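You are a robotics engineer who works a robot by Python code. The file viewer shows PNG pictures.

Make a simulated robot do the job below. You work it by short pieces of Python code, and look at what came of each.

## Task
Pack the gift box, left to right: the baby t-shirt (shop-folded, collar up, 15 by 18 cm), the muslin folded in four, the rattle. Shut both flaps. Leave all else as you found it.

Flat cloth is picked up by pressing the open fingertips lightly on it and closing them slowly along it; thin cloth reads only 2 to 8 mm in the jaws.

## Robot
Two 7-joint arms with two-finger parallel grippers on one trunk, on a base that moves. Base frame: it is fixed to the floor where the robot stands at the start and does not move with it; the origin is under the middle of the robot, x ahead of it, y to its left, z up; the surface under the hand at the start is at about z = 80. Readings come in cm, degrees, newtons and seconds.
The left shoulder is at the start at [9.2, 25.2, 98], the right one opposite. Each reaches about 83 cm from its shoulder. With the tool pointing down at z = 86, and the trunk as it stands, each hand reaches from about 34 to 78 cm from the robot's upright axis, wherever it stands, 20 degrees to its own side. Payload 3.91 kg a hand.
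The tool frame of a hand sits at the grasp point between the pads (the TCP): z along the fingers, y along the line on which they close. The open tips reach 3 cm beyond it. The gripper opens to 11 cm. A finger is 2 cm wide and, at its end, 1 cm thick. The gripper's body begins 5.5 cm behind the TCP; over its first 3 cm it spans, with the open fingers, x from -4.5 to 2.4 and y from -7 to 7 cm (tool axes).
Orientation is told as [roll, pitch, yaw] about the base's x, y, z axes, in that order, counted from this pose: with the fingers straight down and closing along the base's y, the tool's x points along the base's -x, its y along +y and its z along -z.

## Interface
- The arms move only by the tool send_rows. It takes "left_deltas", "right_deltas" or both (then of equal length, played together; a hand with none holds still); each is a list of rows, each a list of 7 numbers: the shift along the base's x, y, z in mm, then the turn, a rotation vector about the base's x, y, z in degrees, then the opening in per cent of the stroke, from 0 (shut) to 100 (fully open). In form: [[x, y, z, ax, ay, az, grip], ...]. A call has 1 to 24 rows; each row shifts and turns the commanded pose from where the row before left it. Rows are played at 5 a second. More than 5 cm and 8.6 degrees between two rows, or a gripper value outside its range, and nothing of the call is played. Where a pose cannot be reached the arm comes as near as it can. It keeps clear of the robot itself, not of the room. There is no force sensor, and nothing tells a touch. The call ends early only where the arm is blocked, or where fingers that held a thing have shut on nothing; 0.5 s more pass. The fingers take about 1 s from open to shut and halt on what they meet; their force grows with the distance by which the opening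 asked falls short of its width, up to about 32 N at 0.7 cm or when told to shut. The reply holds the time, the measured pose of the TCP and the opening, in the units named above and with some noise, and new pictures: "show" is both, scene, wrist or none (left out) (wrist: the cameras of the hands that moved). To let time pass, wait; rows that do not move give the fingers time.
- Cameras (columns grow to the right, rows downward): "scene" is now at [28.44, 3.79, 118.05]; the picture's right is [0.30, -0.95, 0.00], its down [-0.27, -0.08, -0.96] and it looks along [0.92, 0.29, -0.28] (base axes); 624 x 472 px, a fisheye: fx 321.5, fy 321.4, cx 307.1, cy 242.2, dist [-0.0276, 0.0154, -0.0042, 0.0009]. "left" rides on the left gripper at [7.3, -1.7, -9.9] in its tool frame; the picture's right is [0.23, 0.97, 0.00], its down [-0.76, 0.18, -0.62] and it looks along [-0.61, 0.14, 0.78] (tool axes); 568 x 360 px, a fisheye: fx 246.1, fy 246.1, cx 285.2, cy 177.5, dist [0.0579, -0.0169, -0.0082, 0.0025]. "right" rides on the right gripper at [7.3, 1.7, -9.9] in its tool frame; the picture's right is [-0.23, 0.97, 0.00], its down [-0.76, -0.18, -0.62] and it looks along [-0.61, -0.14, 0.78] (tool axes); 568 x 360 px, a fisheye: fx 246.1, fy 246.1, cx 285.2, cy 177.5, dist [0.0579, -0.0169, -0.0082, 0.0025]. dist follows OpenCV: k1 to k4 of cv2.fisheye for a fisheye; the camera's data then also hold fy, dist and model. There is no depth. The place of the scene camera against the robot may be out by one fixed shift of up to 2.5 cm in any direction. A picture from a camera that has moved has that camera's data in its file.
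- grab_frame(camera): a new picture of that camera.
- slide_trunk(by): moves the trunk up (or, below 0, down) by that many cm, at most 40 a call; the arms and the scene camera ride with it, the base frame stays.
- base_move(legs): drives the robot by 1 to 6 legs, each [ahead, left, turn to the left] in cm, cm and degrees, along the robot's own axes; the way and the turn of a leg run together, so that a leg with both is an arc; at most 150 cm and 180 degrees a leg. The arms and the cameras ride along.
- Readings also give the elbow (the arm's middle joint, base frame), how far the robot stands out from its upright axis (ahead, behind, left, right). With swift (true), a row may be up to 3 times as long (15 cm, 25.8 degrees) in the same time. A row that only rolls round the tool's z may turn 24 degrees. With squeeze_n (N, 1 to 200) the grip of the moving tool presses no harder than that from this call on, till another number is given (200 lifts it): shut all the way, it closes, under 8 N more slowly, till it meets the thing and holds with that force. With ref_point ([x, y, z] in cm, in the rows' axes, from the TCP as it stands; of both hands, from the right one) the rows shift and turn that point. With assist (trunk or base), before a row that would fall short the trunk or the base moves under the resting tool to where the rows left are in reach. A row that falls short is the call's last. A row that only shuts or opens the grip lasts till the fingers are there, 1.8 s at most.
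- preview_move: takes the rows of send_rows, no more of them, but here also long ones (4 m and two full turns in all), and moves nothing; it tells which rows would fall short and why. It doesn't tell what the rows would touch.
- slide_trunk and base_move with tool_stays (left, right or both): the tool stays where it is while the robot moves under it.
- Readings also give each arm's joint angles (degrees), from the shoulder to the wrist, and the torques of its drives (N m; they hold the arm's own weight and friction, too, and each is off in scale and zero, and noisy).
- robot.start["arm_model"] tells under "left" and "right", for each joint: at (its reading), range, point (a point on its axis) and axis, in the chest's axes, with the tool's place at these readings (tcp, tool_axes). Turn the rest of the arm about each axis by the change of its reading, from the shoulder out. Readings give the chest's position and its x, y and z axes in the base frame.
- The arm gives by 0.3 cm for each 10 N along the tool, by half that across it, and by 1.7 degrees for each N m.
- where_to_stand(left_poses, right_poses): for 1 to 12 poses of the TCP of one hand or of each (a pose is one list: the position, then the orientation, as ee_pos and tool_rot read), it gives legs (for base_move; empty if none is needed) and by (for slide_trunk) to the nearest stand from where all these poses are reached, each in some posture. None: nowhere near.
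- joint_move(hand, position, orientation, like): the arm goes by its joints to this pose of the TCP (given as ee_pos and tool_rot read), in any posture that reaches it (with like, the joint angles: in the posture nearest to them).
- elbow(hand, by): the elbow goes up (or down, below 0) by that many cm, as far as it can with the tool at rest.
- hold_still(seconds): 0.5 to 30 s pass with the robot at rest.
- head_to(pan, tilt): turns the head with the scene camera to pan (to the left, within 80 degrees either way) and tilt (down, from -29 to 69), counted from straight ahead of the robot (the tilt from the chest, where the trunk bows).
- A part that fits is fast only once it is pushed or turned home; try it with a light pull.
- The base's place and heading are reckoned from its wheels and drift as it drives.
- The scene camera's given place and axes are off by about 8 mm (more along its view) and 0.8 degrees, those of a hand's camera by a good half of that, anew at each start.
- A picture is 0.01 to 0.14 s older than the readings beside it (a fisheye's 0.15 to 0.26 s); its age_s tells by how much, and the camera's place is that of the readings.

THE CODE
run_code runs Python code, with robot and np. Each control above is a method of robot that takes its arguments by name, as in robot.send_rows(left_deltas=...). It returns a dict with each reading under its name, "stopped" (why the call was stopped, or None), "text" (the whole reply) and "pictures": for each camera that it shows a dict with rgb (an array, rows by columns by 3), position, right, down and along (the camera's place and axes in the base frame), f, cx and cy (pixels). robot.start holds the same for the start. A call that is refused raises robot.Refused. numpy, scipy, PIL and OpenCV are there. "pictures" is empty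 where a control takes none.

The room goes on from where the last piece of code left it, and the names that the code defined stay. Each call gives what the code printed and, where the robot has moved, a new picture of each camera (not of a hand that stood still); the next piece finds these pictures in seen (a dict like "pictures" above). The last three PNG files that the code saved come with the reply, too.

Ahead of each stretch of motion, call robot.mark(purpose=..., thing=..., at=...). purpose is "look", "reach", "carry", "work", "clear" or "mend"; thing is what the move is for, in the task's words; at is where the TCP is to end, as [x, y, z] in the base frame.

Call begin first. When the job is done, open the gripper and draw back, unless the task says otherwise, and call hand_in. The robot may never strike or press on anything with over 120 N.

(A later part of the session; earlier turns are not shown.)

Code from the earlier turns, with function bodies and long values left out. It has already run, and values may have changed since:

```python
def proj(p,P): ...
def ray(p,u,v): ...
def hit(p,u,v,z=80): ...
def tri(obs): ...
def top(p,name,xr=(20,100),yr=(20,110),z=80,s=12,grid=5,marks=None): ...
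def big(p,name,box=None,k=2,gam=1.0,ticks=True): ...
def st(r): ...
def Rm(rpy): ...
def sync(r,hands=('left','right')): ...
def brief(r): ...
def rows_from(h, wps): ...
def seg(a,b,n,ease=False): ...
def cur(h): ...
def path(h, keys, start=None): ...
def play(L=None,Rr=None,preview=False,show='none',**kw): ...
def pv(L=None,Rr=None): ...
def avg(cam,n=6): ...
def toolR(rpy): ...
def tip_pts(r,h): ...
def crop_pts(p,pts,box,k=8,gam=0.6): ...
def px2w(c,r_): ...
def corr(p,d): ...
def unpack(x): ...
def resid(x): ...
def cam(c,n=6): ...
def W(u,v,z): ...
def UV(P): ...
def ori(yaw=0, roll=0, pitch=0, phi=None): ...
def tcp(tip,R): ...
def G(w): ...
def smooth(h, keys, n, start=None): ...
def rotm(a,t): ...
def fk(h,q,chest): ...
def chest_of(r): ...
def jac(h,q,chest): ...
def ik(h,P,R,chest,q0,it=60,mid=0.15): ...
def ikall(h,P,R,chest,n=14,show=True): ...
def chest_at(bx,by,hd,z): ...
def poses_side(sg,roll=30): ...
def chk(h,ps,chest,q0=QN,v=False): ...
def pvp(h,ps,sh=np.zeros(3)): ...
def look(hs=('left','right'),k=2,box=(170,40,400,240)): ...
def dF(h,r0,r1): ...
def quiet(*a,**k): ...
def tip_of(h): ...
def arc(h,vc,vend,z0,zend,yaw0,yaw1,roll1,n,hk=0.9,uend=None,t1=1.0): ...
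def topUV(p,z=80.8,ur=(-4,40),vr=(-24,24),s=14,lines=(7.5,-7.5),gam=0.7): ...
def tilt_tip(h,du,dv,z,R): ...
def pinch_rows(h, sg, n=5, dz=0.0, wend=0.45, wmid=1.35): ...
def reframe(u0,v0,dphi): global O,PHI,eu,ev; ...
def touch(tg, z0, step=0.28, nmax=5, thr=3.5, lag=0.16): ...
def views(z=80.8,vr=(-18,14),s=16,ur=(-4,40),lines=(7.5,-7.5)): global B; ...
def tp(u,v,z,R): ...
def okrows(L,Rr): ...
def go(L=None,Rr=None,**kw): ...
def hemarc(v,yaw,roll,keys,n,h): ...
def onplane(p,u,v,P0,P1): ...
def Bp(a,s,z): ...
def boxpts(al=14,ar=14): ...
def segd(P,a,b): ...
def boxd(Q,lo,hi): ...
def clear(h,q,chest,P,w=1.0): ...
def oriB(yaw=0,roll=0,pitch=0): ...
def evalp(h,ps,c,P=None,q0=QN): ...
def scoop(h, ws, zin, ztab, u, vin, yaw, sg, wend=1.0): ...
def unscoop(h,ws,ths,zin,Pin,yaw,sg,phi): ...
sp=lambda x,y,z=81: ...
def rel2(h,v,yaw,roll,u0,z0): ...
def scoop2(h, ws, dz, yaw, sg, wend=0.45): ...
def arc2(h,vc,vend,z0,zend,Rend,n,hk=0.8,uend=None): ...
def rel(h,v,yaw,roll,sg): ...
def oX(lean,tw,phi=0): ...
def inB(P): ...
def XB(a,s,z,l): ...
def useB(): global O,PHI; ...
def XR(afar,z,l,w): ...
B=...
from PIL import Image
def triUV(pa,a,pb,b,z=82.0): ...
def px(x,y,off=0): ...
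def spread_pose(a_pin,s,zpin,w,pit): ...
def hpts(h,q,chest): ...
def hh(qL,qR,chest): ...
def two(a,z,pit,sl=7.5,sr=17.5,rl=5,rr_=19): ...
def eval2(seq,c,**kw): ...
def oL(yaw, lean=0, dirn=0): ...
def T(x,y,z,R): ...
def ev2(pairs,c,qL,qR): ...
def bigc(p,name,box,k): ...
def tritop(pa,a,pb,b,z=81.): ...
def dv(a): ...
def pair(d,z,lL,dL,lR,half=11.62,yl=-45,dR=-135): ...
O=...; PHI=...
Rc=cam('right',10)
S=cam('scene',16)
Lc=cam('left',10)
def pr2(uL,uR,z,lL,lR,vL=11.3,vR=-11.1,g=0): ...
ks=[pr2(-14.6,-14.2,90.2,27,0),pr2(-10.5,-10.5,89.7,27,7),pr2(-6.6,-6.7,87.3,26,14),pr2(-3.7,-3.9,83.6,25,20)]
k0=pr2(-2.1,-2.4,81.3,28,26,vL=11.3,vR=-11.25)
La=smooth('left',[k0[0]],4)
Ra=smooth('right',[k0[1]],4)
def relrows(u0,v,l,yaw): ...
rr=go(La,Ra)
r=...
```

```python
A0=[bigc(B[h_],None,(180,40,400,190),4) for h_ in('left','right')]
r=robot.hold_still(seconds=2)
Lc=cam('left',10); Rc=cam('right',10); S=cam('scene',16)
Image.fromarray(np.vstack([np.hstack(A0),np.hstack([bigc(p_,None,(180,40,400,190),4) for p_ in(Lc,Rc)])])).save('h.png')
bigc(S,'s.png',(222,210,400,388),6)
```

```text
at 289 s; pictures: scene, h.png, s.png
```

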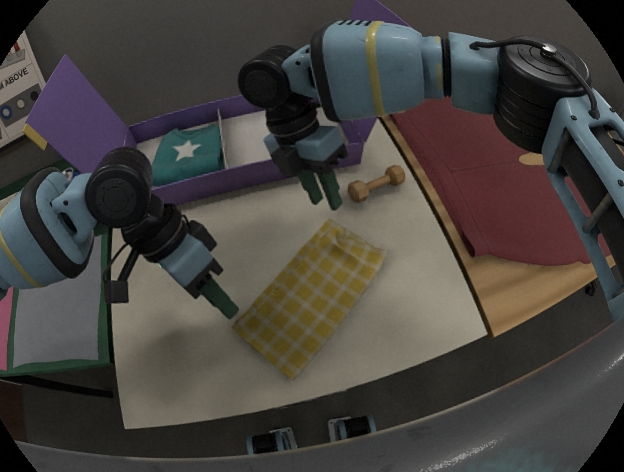

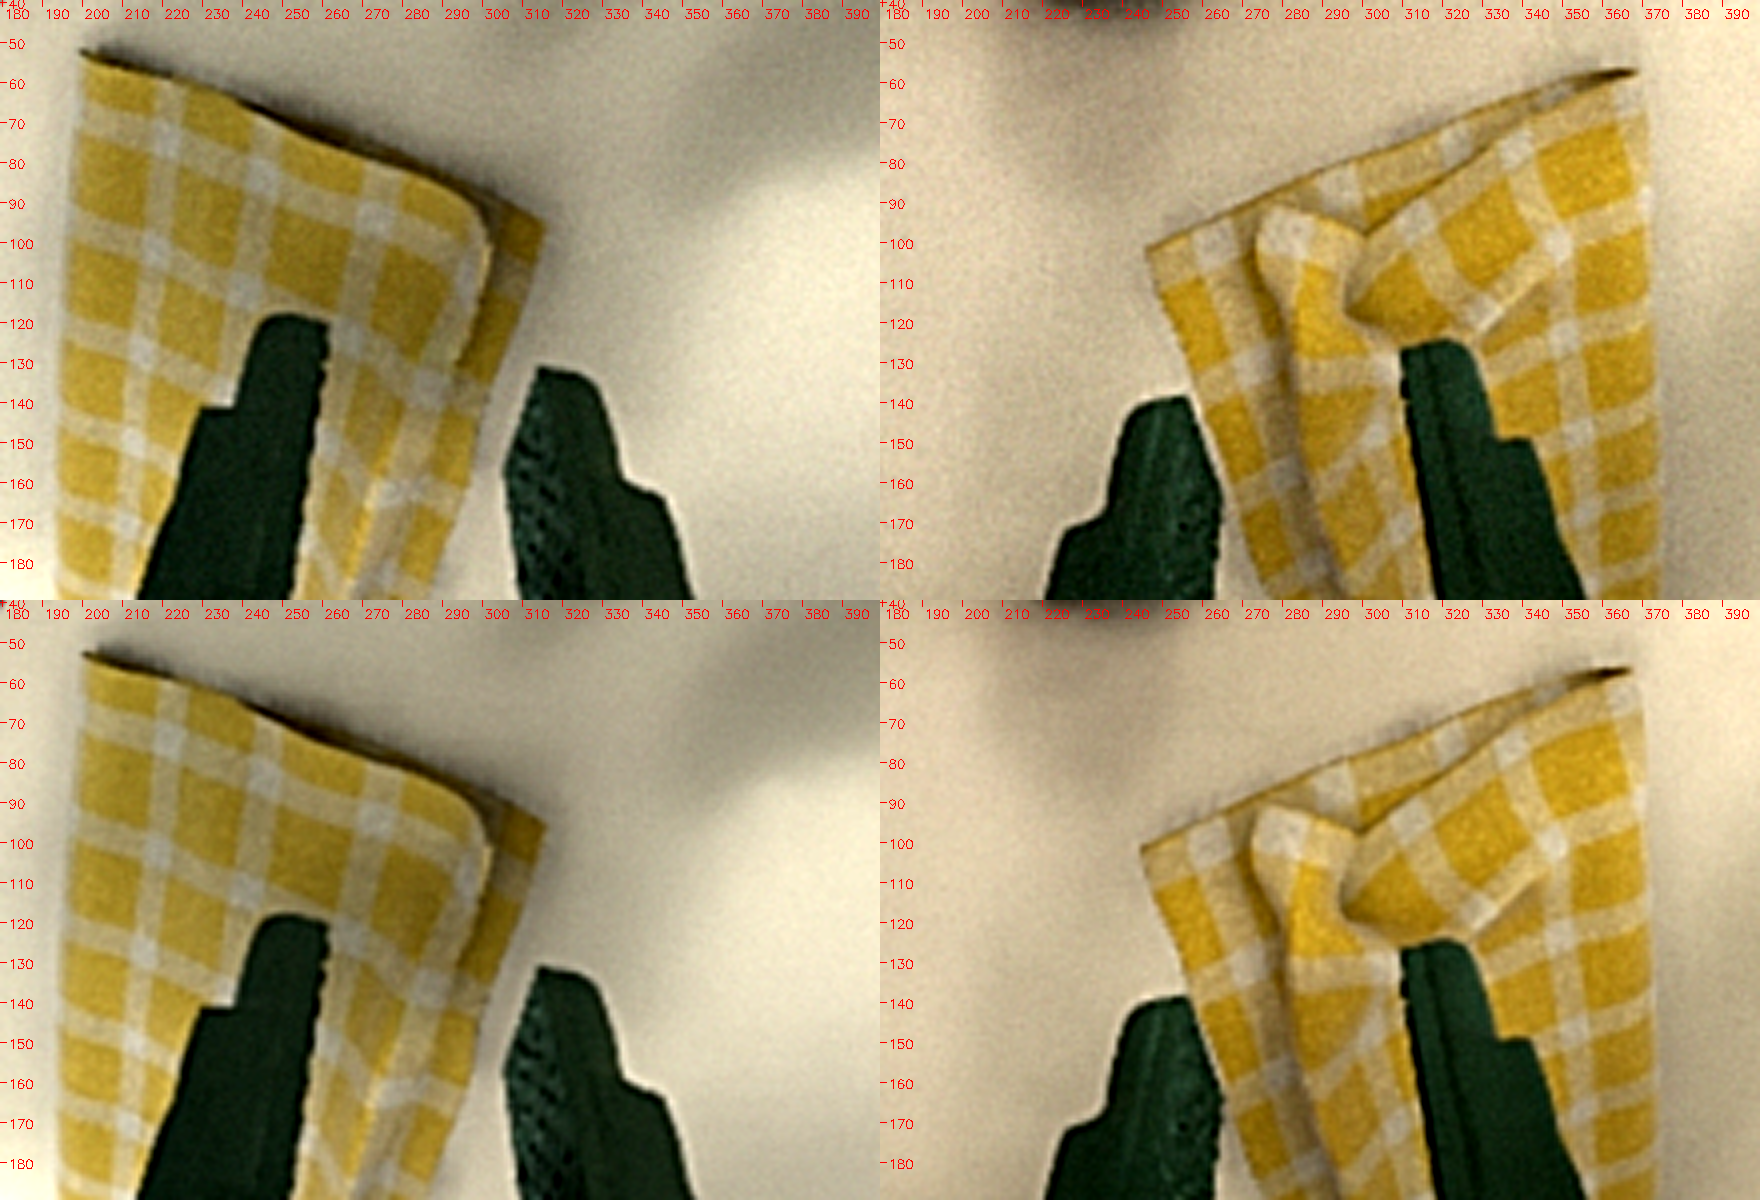

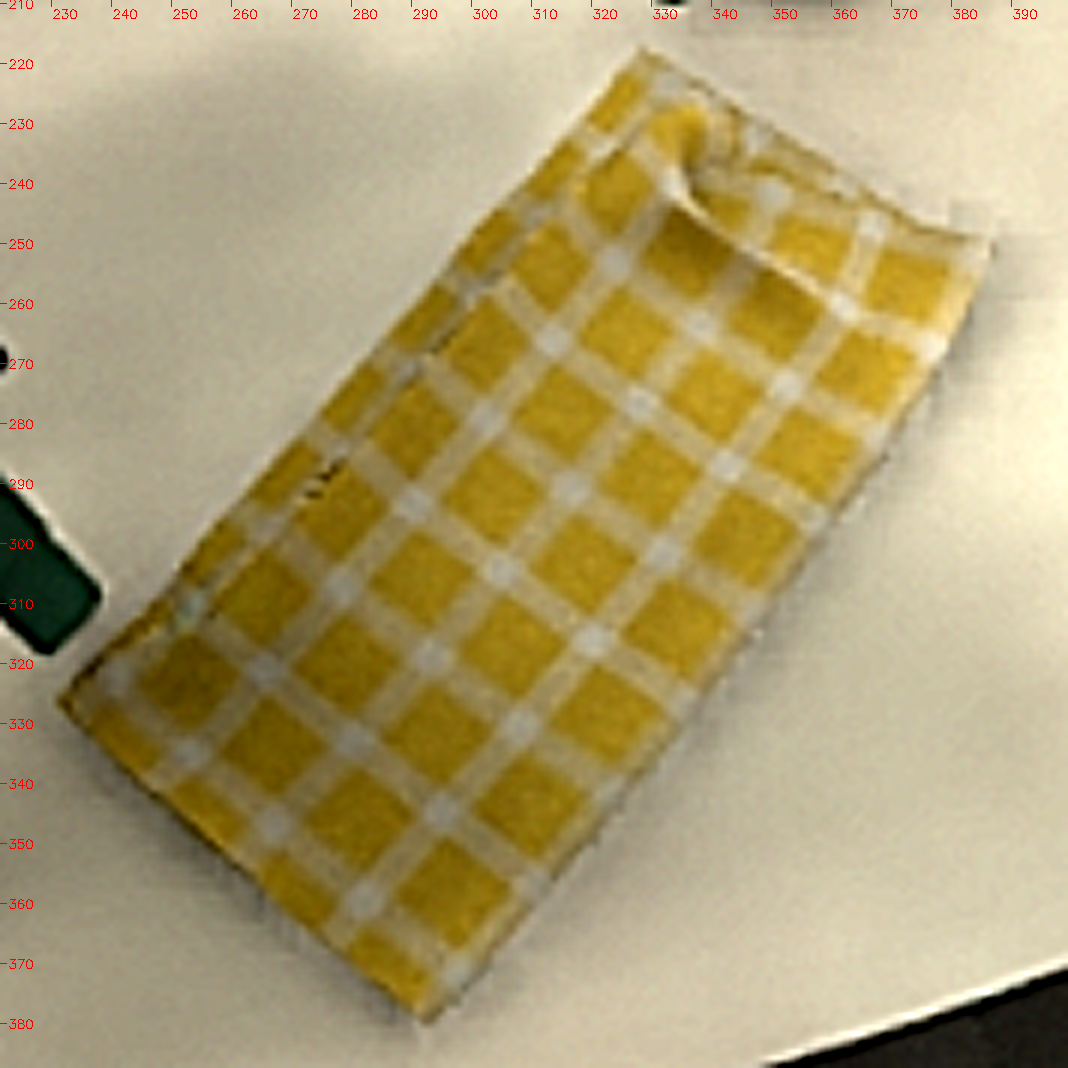

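```python
sd=PHI-30; pin=W(-10,-6.8,0)[:2]
def pinpose(w,zp,gap=0.35):
    l=np.degrees(np.arcsin(gap/(w+1))); R_=oL(sd+90,l,sd+180); ya=-R_.apply([0,1,0])
    return (tcp(np.r_[pin,zp]+ya*(w/2+1),R_),R_,G(w))
k_=pinpose(1.35,81.0); xy=(k_[0]-k_[1].apply([0,0,3]))[:2]
robot.mark(purpose='mend',thing='muslin',at=k_[0].tolist())
rr=go(None,smooth('right',[pinpose(1.35,84.5),k_],8))
if rr:
    r,ok=touch({'right':(xy,k_[1])},{'right':81.0},step=0.22); print(ok,tip_of('right'))
    H=look(('right',),k=3,box=(150,30,400,220))
```

```text
t 291.0 stopped None {'robot x, y, heading': [9.41, 80.17, -1.1], 'chest position': [13.5, 80.28, 116.31], 'head pan, tilt': [-9.9, 61.9]}
  left [44.94, 88.51, 89.09] [-27.9, 0.0, -51.3] w 3.0 q [92.5, 38.7, -80.8, 116.2, 97.3, -81.0, 24.2] elb [42.1, 123.4, 105.19]
  right [48.0, 67.09, 84.26] [-8.5, -0.2, 98.9] w 1.52 q [115.7, 34.1, -115.4, 125.1, 66.4, -68.5, -3.4] elb [43.49, 38.0, 114.51]
  * right joints allow a turn about the tool's z of [210.0, -180.0]
right 80.78 0.03 [-0.5 -0.7  1.3]
right 80.56 0.01 [-0.4 -0.5  1.1]
right 80.34 0.15 [-0.7 -1.   4.5]
True [48.44 67.16 80.34]
at 293 s; pictures: scene, right, h.png
```

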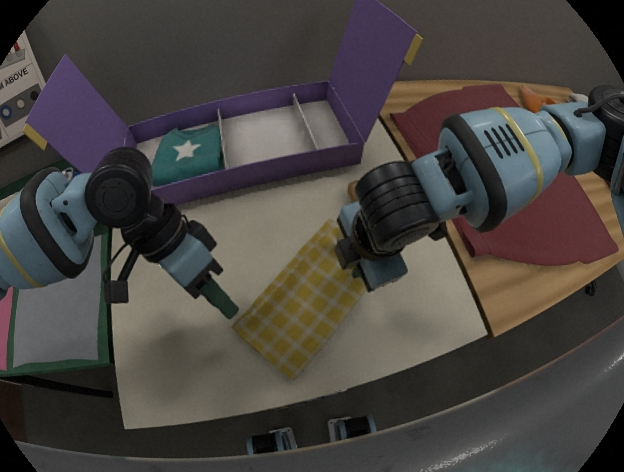

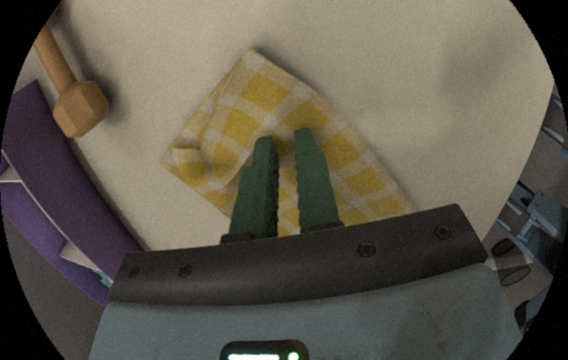

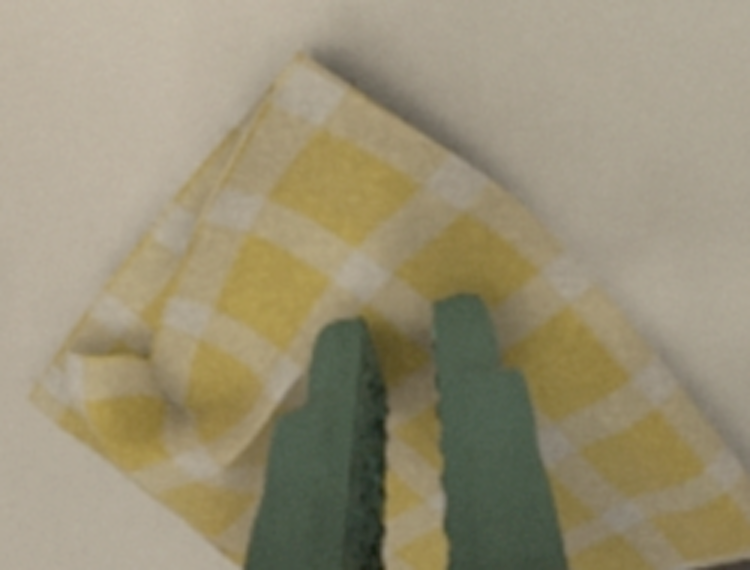

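```python
Ra=[pinpose(w_,80.09,0.33) for w_ in np.linspace(1.35,10.8,11)[1:]]
Ra+=[(Ra[-1][0]+[0,0,.01],)+Ra[-1][1:]]
robot.mark(purpose='mend',thing='muslin',at=Ra[-1][0].tolist())
r=go(None,Ra)
H1=bigc(cam('right',4),None,(110,20,440,220),3)
p_,R_,g_=cur('right')
r=go(None,[(p_+[0,0,1.2],R_,g_),(p_+[-0.3,0.2,3],R_,G(10)),(p_+[-1,0.5,5],R_,G(8.5))])
Rc=cam('right',8); Lc=cam('left',8); S=cam('scene',10)
Image.fromarray(np.vstack([H1,bigc(Rc,None,(110,20,440,220),3)])).save('h.png')
bigc(Lc,'l.png',(180,40,400,190),4)
```

```text
t 295.7 stopped None {'robot x, y, heading': [9.41, 80.17, -1.1], 'chest position': [13.47, 80.28, 116.31], 'head pan, tilt': [-9.9, 61.9]}
  left [44.89, 88.51, 89.09] [-27.9, 0.0, -51.3] w 3.0 q [92.4, 38.7, -80.8, 116.2, 97.3, -81.0, 24.3] elb [42.1, 123.4, 105.19]
  right [53.0, 67.87, 83.38] [-1.2, 0.0, 98.9] w 10.85 q [114.3, 29.8, -112.4, 109.2, 80.2, -68.4, -18.5] elb [44.7, 40.3, 113.9]
  * right joints allow a turn about the tool's z of [190.0, -150.0]
t 296.7 stopped None {'robot x, y, heading': [9.41, 80.17, -1.1], 'chest position': [13.46, 80.29, 116.36], 'head pan, tilt': [-9.9, 61.9]}
  left [44.88, 88.51, 89.09] [-27.9, 0.0, -51.3] w 3.0 q [92.4, 38.6, -80.9, 116.2, 97.3, -81.0, 24.2] elb [42.1, 123.4, 105.19]
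  right [51.99, 68.39, 88.39] [-1.6, 0.1, 98.8] w 8.55 q [119.4, 30.8, -109.8, 114.1, 84.6, -72.0, -16.4] elb [44.42, 39.8, 116.8]
  * right joints allow a turn about the tool's z of [190.0, -150.0]
at 297 s; pictures: scene, right, h.png, l.png
```

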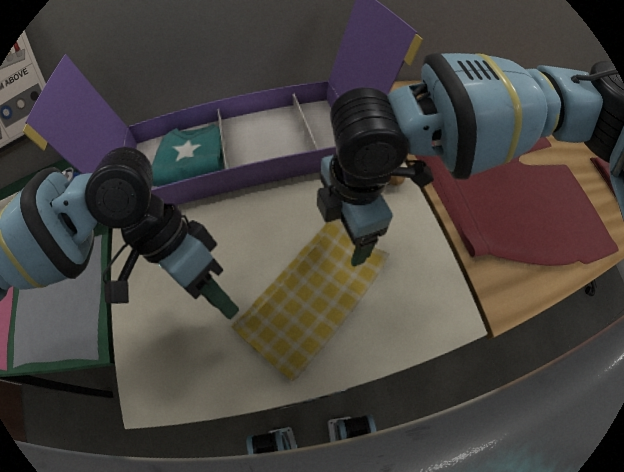

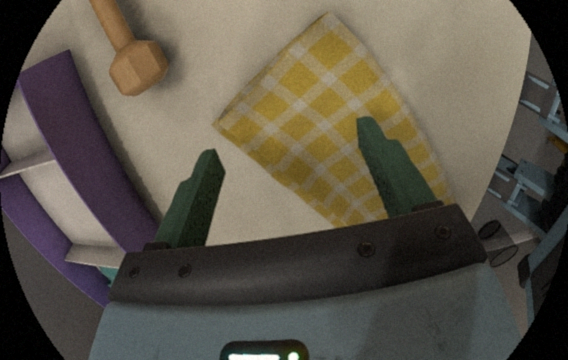

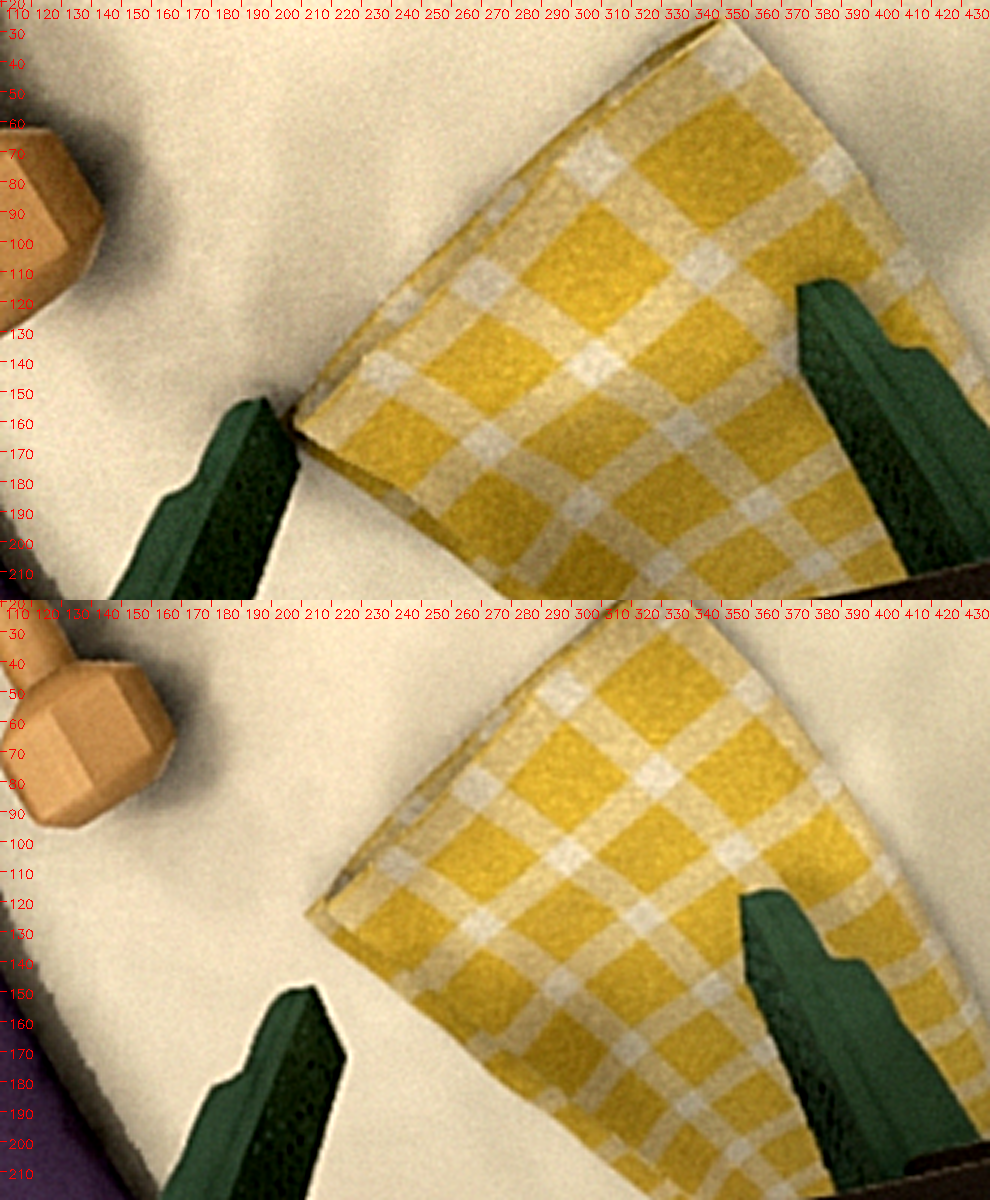

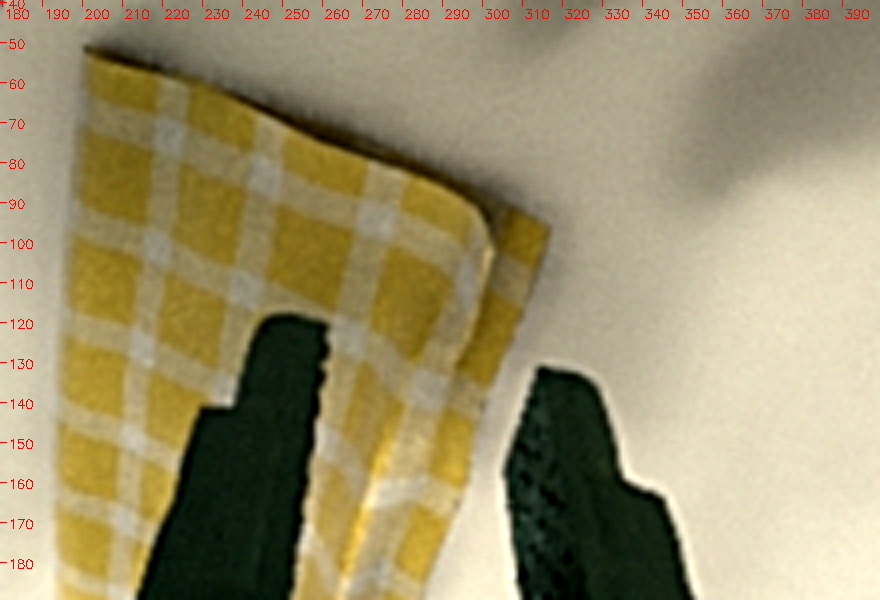

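```python
def pinpose2(pin,sd,yaw,w,zp,gap=0.35):
    l=np.degrees(np.arcsin(gap/(w+1))); R_=oL(yaw,l,sd+180); ya=R_.apply([0,1,0]); ya=ya if ya[:2]@dv(sd)>0 else -ya
    return (tcp(np.r_[pin,zp]+ya*(w/2+1),R_),R_,G(w))
pinL=W(-8.3,7.0,0)[:2]; PP=lambda w,z,gap=0.35: pinpose2(pinL,PHI+8,PHI-82,w,z,gap)
k_=PP(1.35,81.05); xy=(k_[0]-k_[1].apply([0,0,3]))[:2]
robot.mark(purpose='mend',thing='muslin',at=k_[0].tolist())
k0=PP(1.35,84.5)
La=smooth('left',[(k0[0]+np.r_[dv(PHI)*1.5,0],oL(PHI-83,2,PHI+180),G(1.35)),k_],8)
ev2([(a[:2],cur('right')[:2]) for a in La[3::2]+[PP(7.7,80.3)]],chest_of(r),r['left_joint angles'],r['right_joint angles'])
rr=go(La)
if rr:
    r,ok=touch({'left':(xy,k_[1])},{'left':81.0},step=0.22); print(ok,tip_of('left'))
    if ok:
        zp=tip_of('left')[2]-0.25
        La=[PP(w_,zp,0.33) for w_ in np.linspace(1.35,8.0,8)[1:]]; La+=[(La[-1][0]+[0,0,.01],)+La[-1][1:]]
        p_,R_,g_=La[-1]; La+=[(p_+[0,0,1.2],R_,g_),(p_+[0.5,0.3,3],R_,g_),(p_+[1.5,0.5,5.5],R_,G(6.5))]
        r=go(La)
        views(z=80.4,vr=(-17,17),ur=(-18,5),s=17,lines=(12.55,-12.55))
        Image.fromarray(np.hstack([bigc(B[h_],None,(130,0,450,240),3) for h_ in('left','right')])).save('h.png')
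```

```text
L 0.0 23 ('up', np.float64(13.6)) R 0.0 30 ('body', np.float64(13.4)) hh 4.7 [ 99.  25. -89. 121.  81. -85.  50.] [ 119.   31. -110.  114.   85.  -72.  -16.]
L 0.0 22 ('up', np.float64(11.5)) R 0.0 30 ('body', np.float64(13.4)) hh 3.7 [106.  15. -98. 121.  76. -86.  64.] [ 119.   31. -110.  114.   85.  -72.  -16.]
L 0.0 25 ('up', np.float64(12.3)) R 0.0 30 ('body', np.float64(13.4)) hh 3.5 [ 107.    7. -107.  118.   72.  -86.   73.] [ 119.   31. -110.  114.   85.  -72.  -16.]
L 0.0 25 ('up', np.float64(11.5)) R 0.0 30 ('body', np.float64(13.4)) hh 4.3 [ 107.   16. -107.  119.   73.  -80.   64.] [ 119.   31. -110.  114.   85.  -72.  -16.]
t 298.7 stopped None {'robot x, y, heading': [9.41, 80.17, -1.1], 'chest position': [13.47, 80.27, 116.39], 'head pan, tilt': [-9.9, 61.9]}
  left [40.4, 79.53, 84.24] [8.9, 0.0, -43.2] w 1.4 q [98.2, 8.5, -99.7, 118.1, 66.5, -95.7, 69.5] elb [47.71, 106.7, 105.39]
  right [52.03, 68.39, 88.32] [-1.6, 0.1, 98.8] w 8.55 q [119.3, 30.7, -109.9, 113.9, 84.6, -72.0, -16.4] elb [44.49, 39.79, 116.79]
  * left joints allow a turn about the tool's z of [250.0, -110.0]
left 80.78 -0.01 [ 0.4 -0.3  0.7]
left 80.56 0.19 [ 0.1 -1.3  6.3]
True [40.62 79.93 80.56]
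t 303.1 stopped None {'robot x, y, heading': [9.41, 80.17, -1.1], 'chest position': [13.49, 80.27, 116.29], 'head pan, tilt': [-9.9, 61.9]}
  left [44.42, 82.79, 88.96] [2.0, -0.3, -43.3] w 6.53 q [102.9, 19.4, -92.5, 120.4, 75.6, -91.8, 59.1] elb [47.71, 112.99, 108.5]
  right [52.03, 68.39, 88.32] [-1.6, 0.1, 98.8] w 8.55 q [119.5, 30.8, -109.8, 114.0, 84.7, -72.1, -16.4] elb [44.49, 39.81, 116.7]
  * left joints allow a turn about the tool's z of [230.0, -120.0]
at 303 s; pictures: scene, left, a.png, h.png
```

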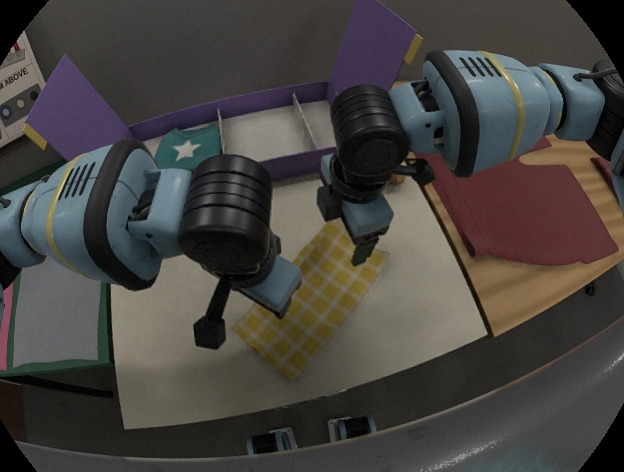

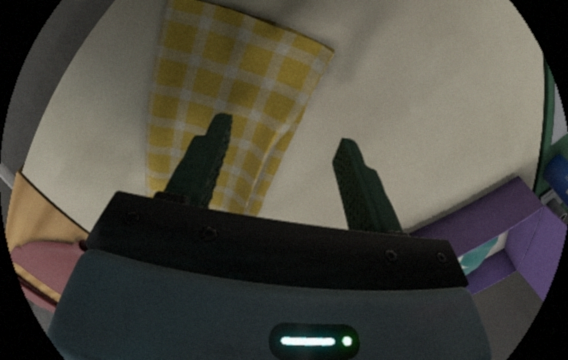

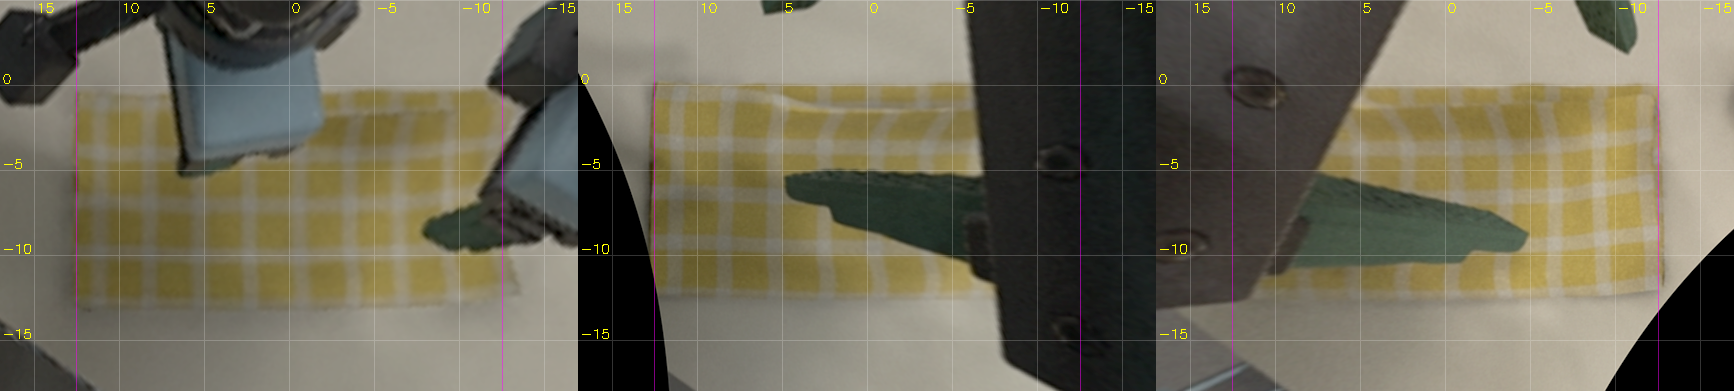

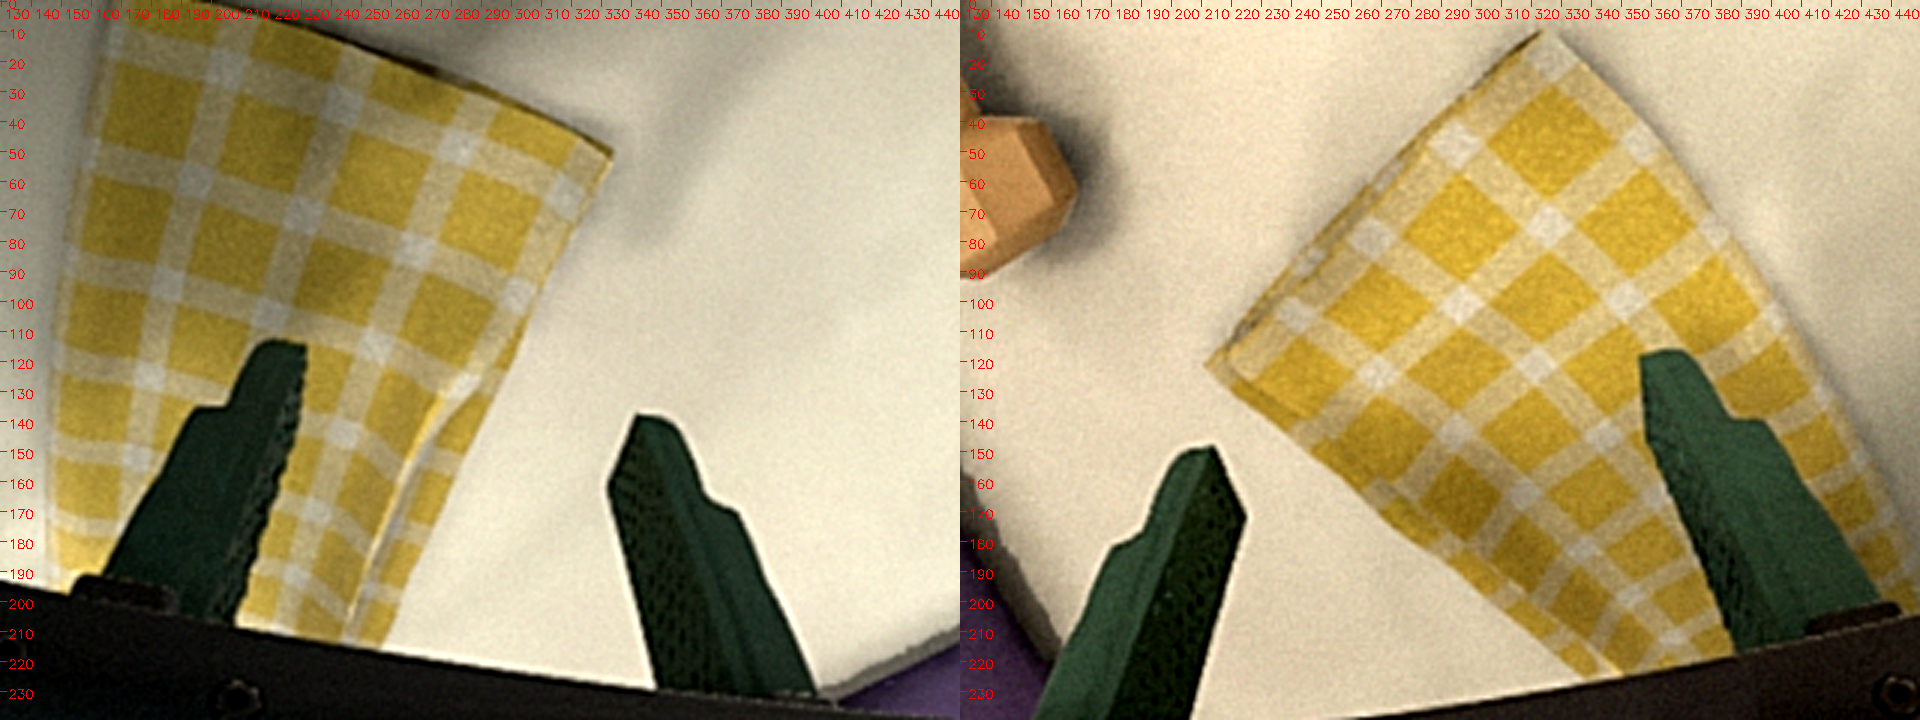

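```python
def mid(h,u,z,l,w,v=0.05,yaw=None):
    R_=oL(PHI-180 if yaw is None else yaw,l,PHI) if h=='left' else oL(PHI if yaw is None else yaw,l,PHI+180)
    return (tp(u,v,z,R_),R_,G(w))
La=smooth('left',[mid('left',1.5,87.5,8,5,v=4,yaw=-92),mid('left',-2.8,84,18,4.0)],15)
Ra=smooth('right',[mid('right',-11,85.5,5,6,v=-5.5,yaw=68),mid('right',-10.7,82.5,9,4.0)],15)
ev2([(a[:2],b[:2]) for a,b in list(zip(La,Ra))[2::2]]+[(mid('left',-3.8,80.9,20,4)[:2],mid('right',-10.6,80.4,9,4)[:2]),(mid('left',-2.2,80.6,9,4)[:2],mid('right',-10.6,80.4,9,4)[:2])],chest_of(r),r['left_joint angles'],r['right_joint angles'])
pv(La,Ra); print(okrows(La,Ra))
```

```text
L 0.0 27 ('up', np.float64(11.9)) R 0.0 23 ('body', np.float64(15.4)) hh 3.8 [107.  21. -94. 117.  81. -86.  38.] [ 120.   34. -110.  121.   82.  -72.   -3.]
L 0.0 30 ('up', np.float64(12.1)) R 0.0 18 ('body', np.float64(17.1)) hh 4.7 [108.  22. -93. 113.  84. -84.  20.] [ 119.   36. -110.  126.   79.  -71.    9.]
L 0.0 32 ('up', np.float64(12.2)) R 0.0 14 ('body', np.float64(18.7)) hh 6.2 [108.  23. -92. 110.  87. -83.   0.] [ 119.   37. -110.  130.   77.  -72.   22.]
L 0.0 33 ('up', np.float64(12.3)) R 0.0 10 ('body', np.float64(19.9)) hh 6.9 [106.  23. -92. 109.  89. -81. -17.] [ 117.   37. -110.  133.   73.  -72.   35.]
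L 0.0 35 ('up', np.float64(12.1)) R 0.0 9 ('body', np.float64(20.8)) hh 6.2 [105.  22. -91. 106.  90. -79. -33.] [ 115.   36. -110.  135.   69.  -73.   48.]
L 0.0 37 ('up', np.float64(12.0)) R 0.0 9 ('body', np.float64(21.4)) hh 4.8 [103.  19. -91. 103.  90. -78. -48.] [ 112.   33. -109.  135.   66.  -73.   60.]
L 0.0 38 ('up', np.float64(12.0)) R 0.0 10 ('fore', np.float64(21.2)) hh 3.7 [101.  16. -92.  99.  91. -77. -59.] [ 110.   30. -109.  134.   63.  -74.   69.]
L 0.0 38 ('cam', np.float64(12.1)) R 0.0 11 ('fore', np.float64(21.2)) hh 2.5 [ 98.  16. -93.  97.  90. -74. -60.] [ 107.   30. -111.  132.   59.  -73.   68.]
L 0.0 36 ('up', np.float64(11.9)) R 0.0 11 ('fore', np.float64(21.2)) hh 2.2 [101.  13. -97. 100.  82. -77. -53.] [ 107.   30. -111.  132.   59.  -73.   68.]
every row is in reach
True
at 303 s; pictures: scene
```

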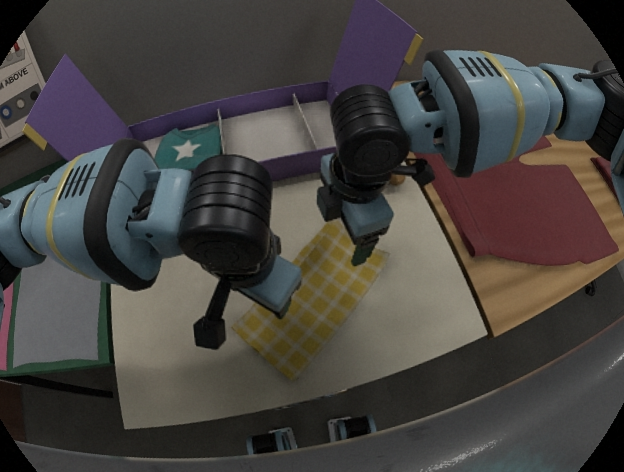

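```python
robot.mark(purpose='reach',thing='muslin',at=mid('left',-2.2,80.6,9,4)[0].tolist())
rr=go(La,Ra)
if rr:
    r=rr; views(z=80.4,vr=(-17,17),ur=(-18,5),s=17,lines=(12.55,0,-12.55))
    Image.fromarray(np.hstack([bigc(B[h_],None,(60,20,520,260),2) for h_ in('left','right')])).save('h.png')
```

```text
t 306.7 stopped None {'robot x, y, heading': [9.41, 80.17, -1.1], 'chest position': [13.48, 80.27, 116.32], 'head pan, tilt': [-9.9, 61.9]}
  left [48.94, 77.34, 86.77] [0.2, -17.9, -141.2] w 4.03 q [98.5, 16.4, -88.9, 99.2, 89.0, -79.3, -58.8] elb [47.41, 111.3, 106.21]
  right [41.59, 71.59, 85.49] [-0.1, -9.0, 38.9] w 4.15 q [109.3, 30.1, -108.7, 133.8, 62.6, -74.8, 68.4] elb [44.4, 40.2, 111.5]
  * left joints allow a turn about the tool's z of [110.0, -230.0]
  * right joints allow a turn about the tool's z of [130.0, -270.0]
at 307 s; pictures: scene, right, left, a.png, h.png
```

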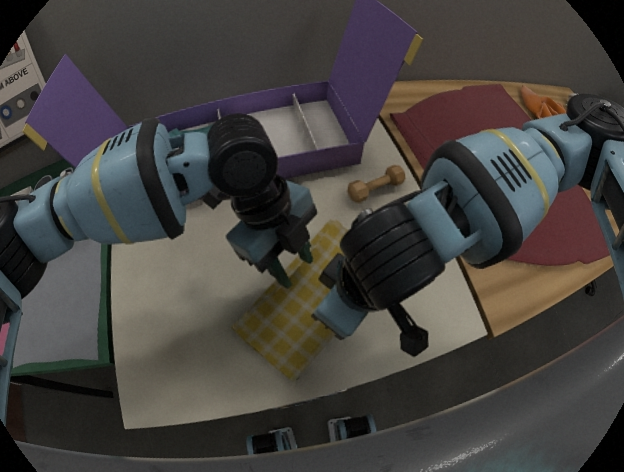

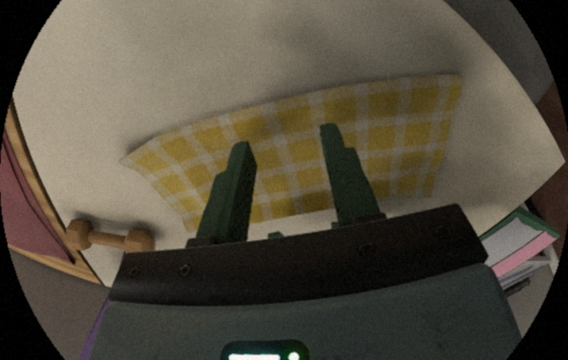

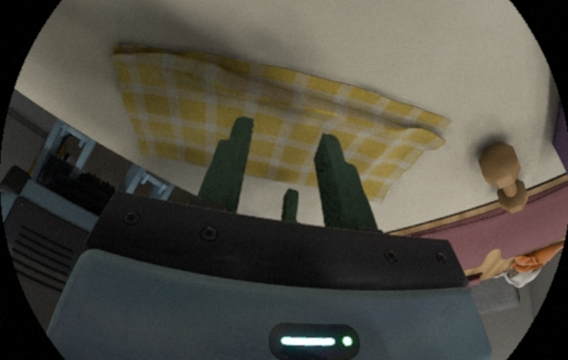

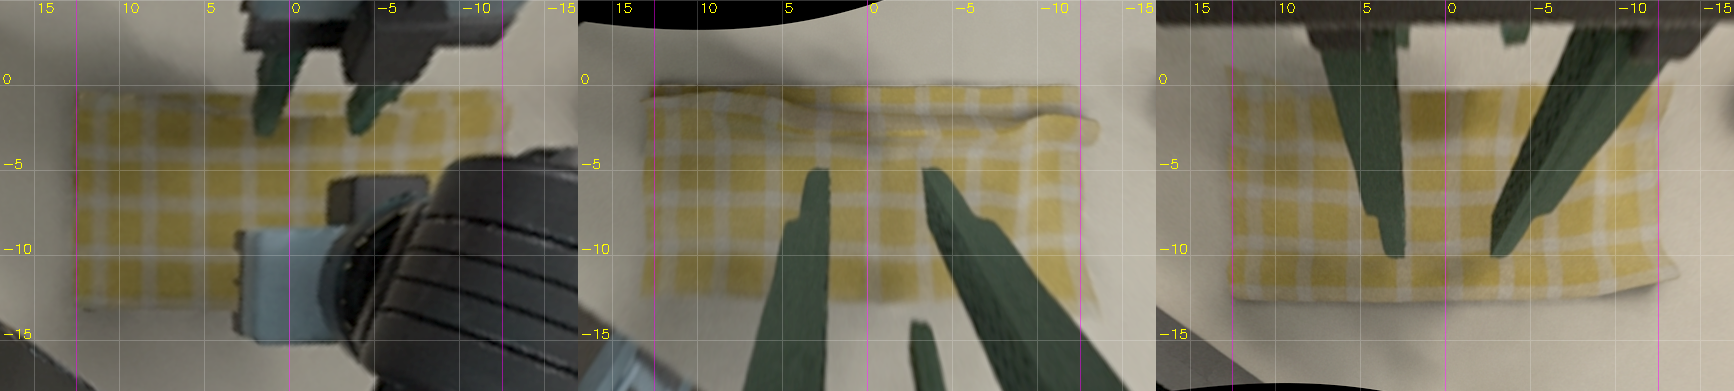

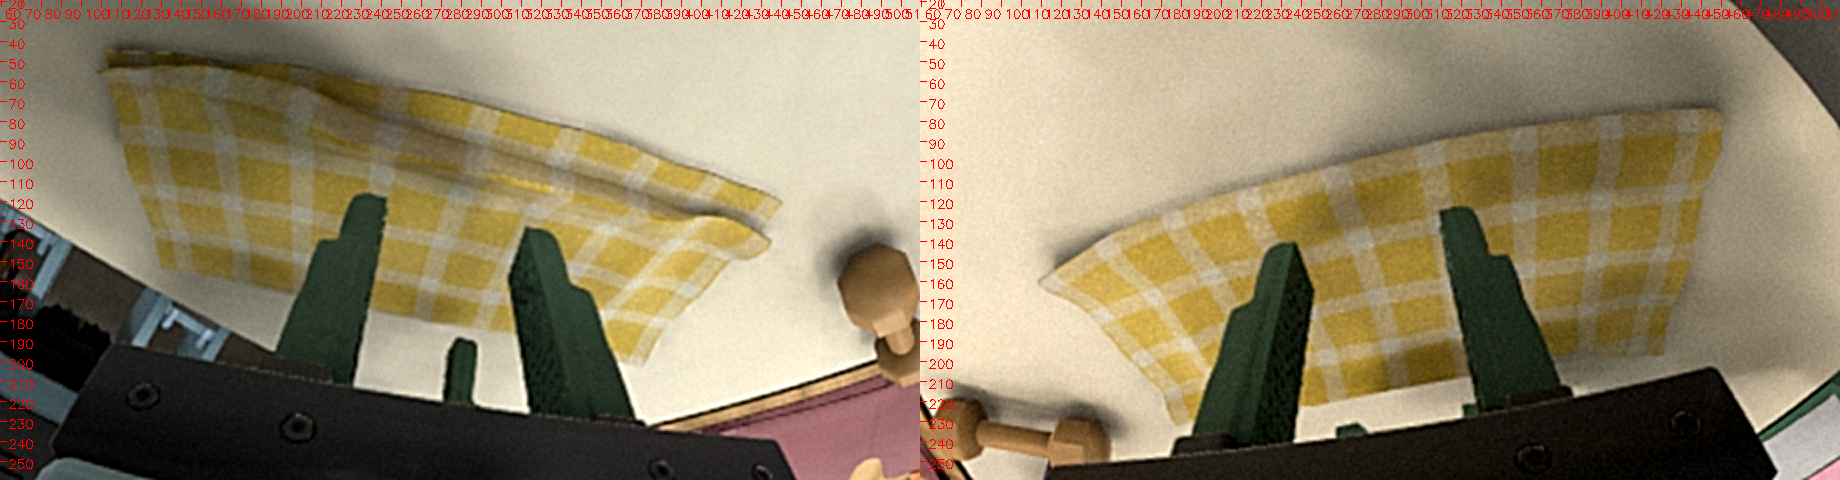

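```python
kL1=mid('left',-3.9,81.1,19,4,v=0.3); kR=mid('right',-10.6,80.8,9,4,v=0.1)
rr=go(smooth('left',[mid('left',-3.9,82.3,19,4,v=0.3),kL1],4),smooth('right',[kR],4))
if rr:
    r,ok=touch({'right':(W(-10.6,0.1,0),kR[1])},{'right':80.7},step=0.22); print(ok)
    kL2=mid('left',-2.1,80.98,9,4,v=0.3)
    r=go(smooth('left',[kL2],4))
    r,ok=touch({'left':(W(-2.1,0.3,0),kL2[1])},{'left':80.95},step=0.22); print(ok)
    H={h_:cam(h_,6) for h_ in('left','right')}
    Image.fromarray(np.hstack([bigc(H[h_],None,(130,40,450,230),3) for h_ in('left','right')])).save('h.png')
```

```text
t 308.2 stopped None {'robot x, y, heading': [9.41, 80.17, -1.1], 'chest position': [13.49, 80.27, 116.32], 'head pan, tilt': [-9.9, 61.9]}
  left [47.94, 76.83, 83.85] [0.1, -18.7, -141.2] w 4.03 q [95.4, 15.7, -90.5, 98.3, 86.3, -77.0, -58.9] elb [46.91, 110.92, 104.41]
  right [41.63, 71.64, 83.81] [-0.1, -8.9, 39.0] w 3.85 q [107.3, 29.7, -110.0, 132.3, 60.0, -74.0, 68.1] elb [44.29, 40.41, 110.4]
  * left joints allow a turn about the tool's z of [110.0, -230.0]
  * right joints allow a turn about the tool's z of [140.0, -270.0]
right 80.48 0.05 [-0.4 -0.6  1.1]
right 80.26 0.11 [0.3 0.5 0.7]
right 80.04 0.31 [-0.7 -1.6  8.7]
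True
t 311.3 stopped None {'robot x, y, heading': [9.41, 80.17, -1.1], 'chest position': [13.47, 80.28, 116.29], 'head pan, tilt': [-9.9, 61.9]}
  left [48.93, 77.71, 83.9] [0.0, -9.1, -141.1] w 4.03 q [99.4, 14.2, -94.4, 100.2, 80.9, -79.4, -53.6] elb [47.72, 110.02, 106.31]
  right [41.77, 71.73, 83.32] [-0.1, -9.2, 39.0] w 3.85 q [106.6, 29.6, -110.3, 131.8, 59.0, -73.7, 68.1] elb [44.3, 40.4, 109.99]
  * left joints allow a turn about the tool's z of [120.0, -230.0]
left 80.73 0.14 [-0.7  1.5  4.9]
True
at 312 s; pictures: scene, right, left, h.png
```

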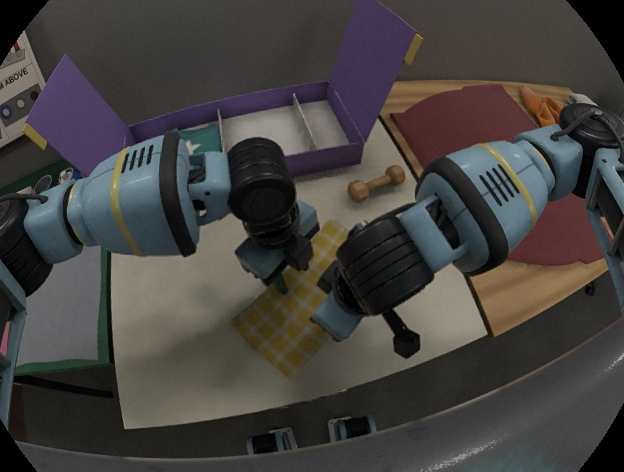

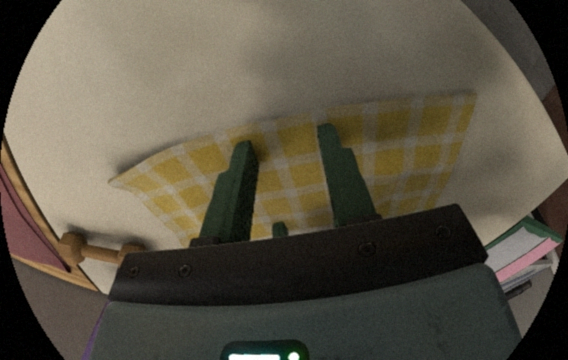

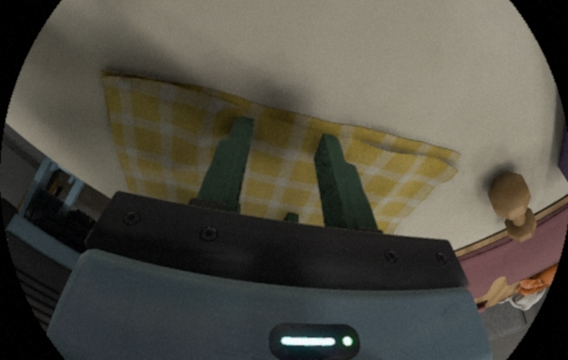

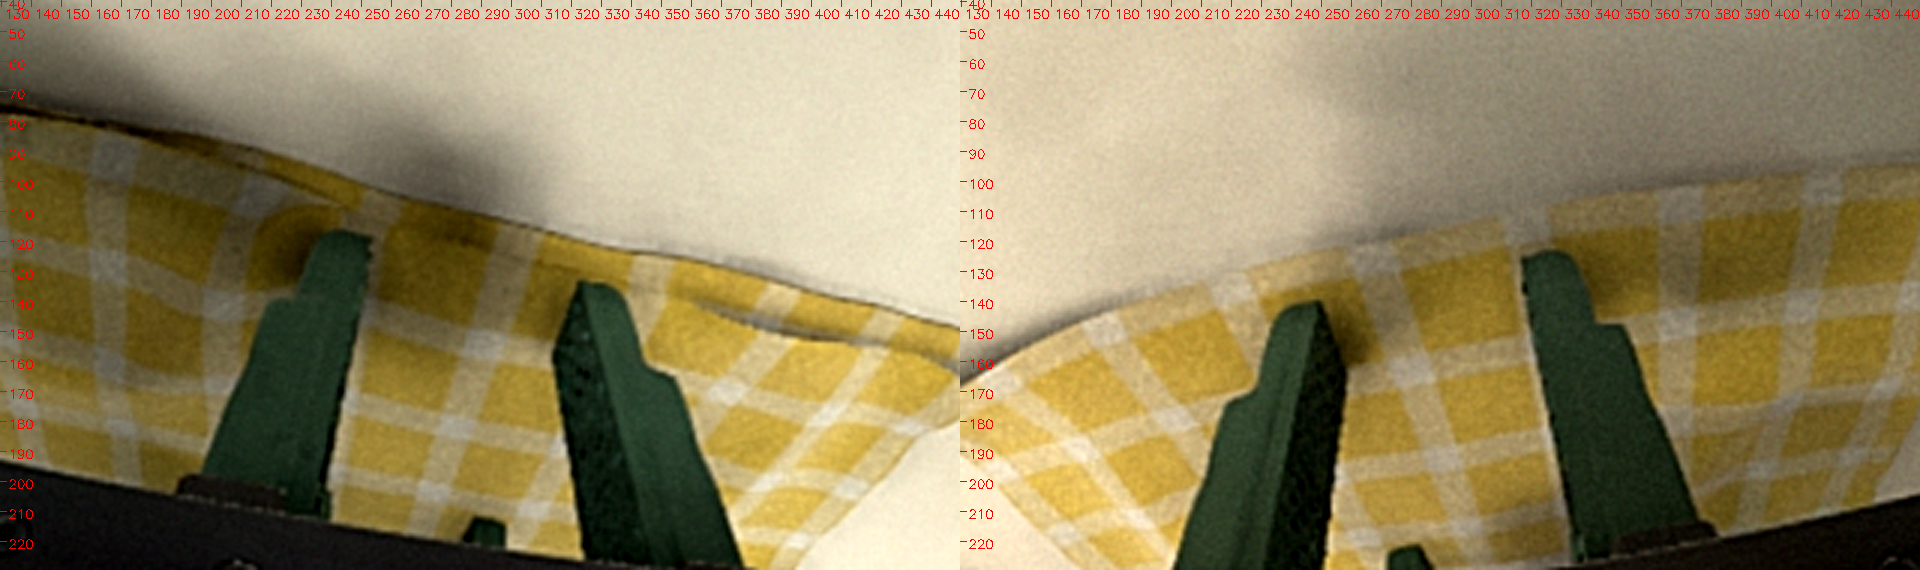

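```python
ims=[topUV(H[h_],z=z_,vr=(-15,15),ur=(-15,3),s=30,lines=(0,)) for h_,z_ in(('left',80.7),('right',80.25))]
Image.fromarray(np.hstack(ims)).save('a.png')
for h_,z_,pts_ in(('left',80.7,[(248,119),(315,134),(296,125),(103,73),(458,155)]),('right',80.25,[(312,125),(245,141),(264,133),(477,92),(108,182)])):
    print(h_,[UV(hit(H[h_],*u_,z_)).round(2).tolist() for u_ in pts_],UV(tip_of(h_)))
```

```text
left [[-1.19, 2.73], [-1.26, -1.32], [-0.92, -0.05], [0.53, 11.92], [0.12, -11.89]] [-2.1  0.3]
right [[-11.48, 1.94], [-11.32, -2.08], [-11.59, -0.83], [-12.08, 12.57], [-10.71, -14.1]] [-10.6   0.1]
at 312 s; pictures: a.png
```

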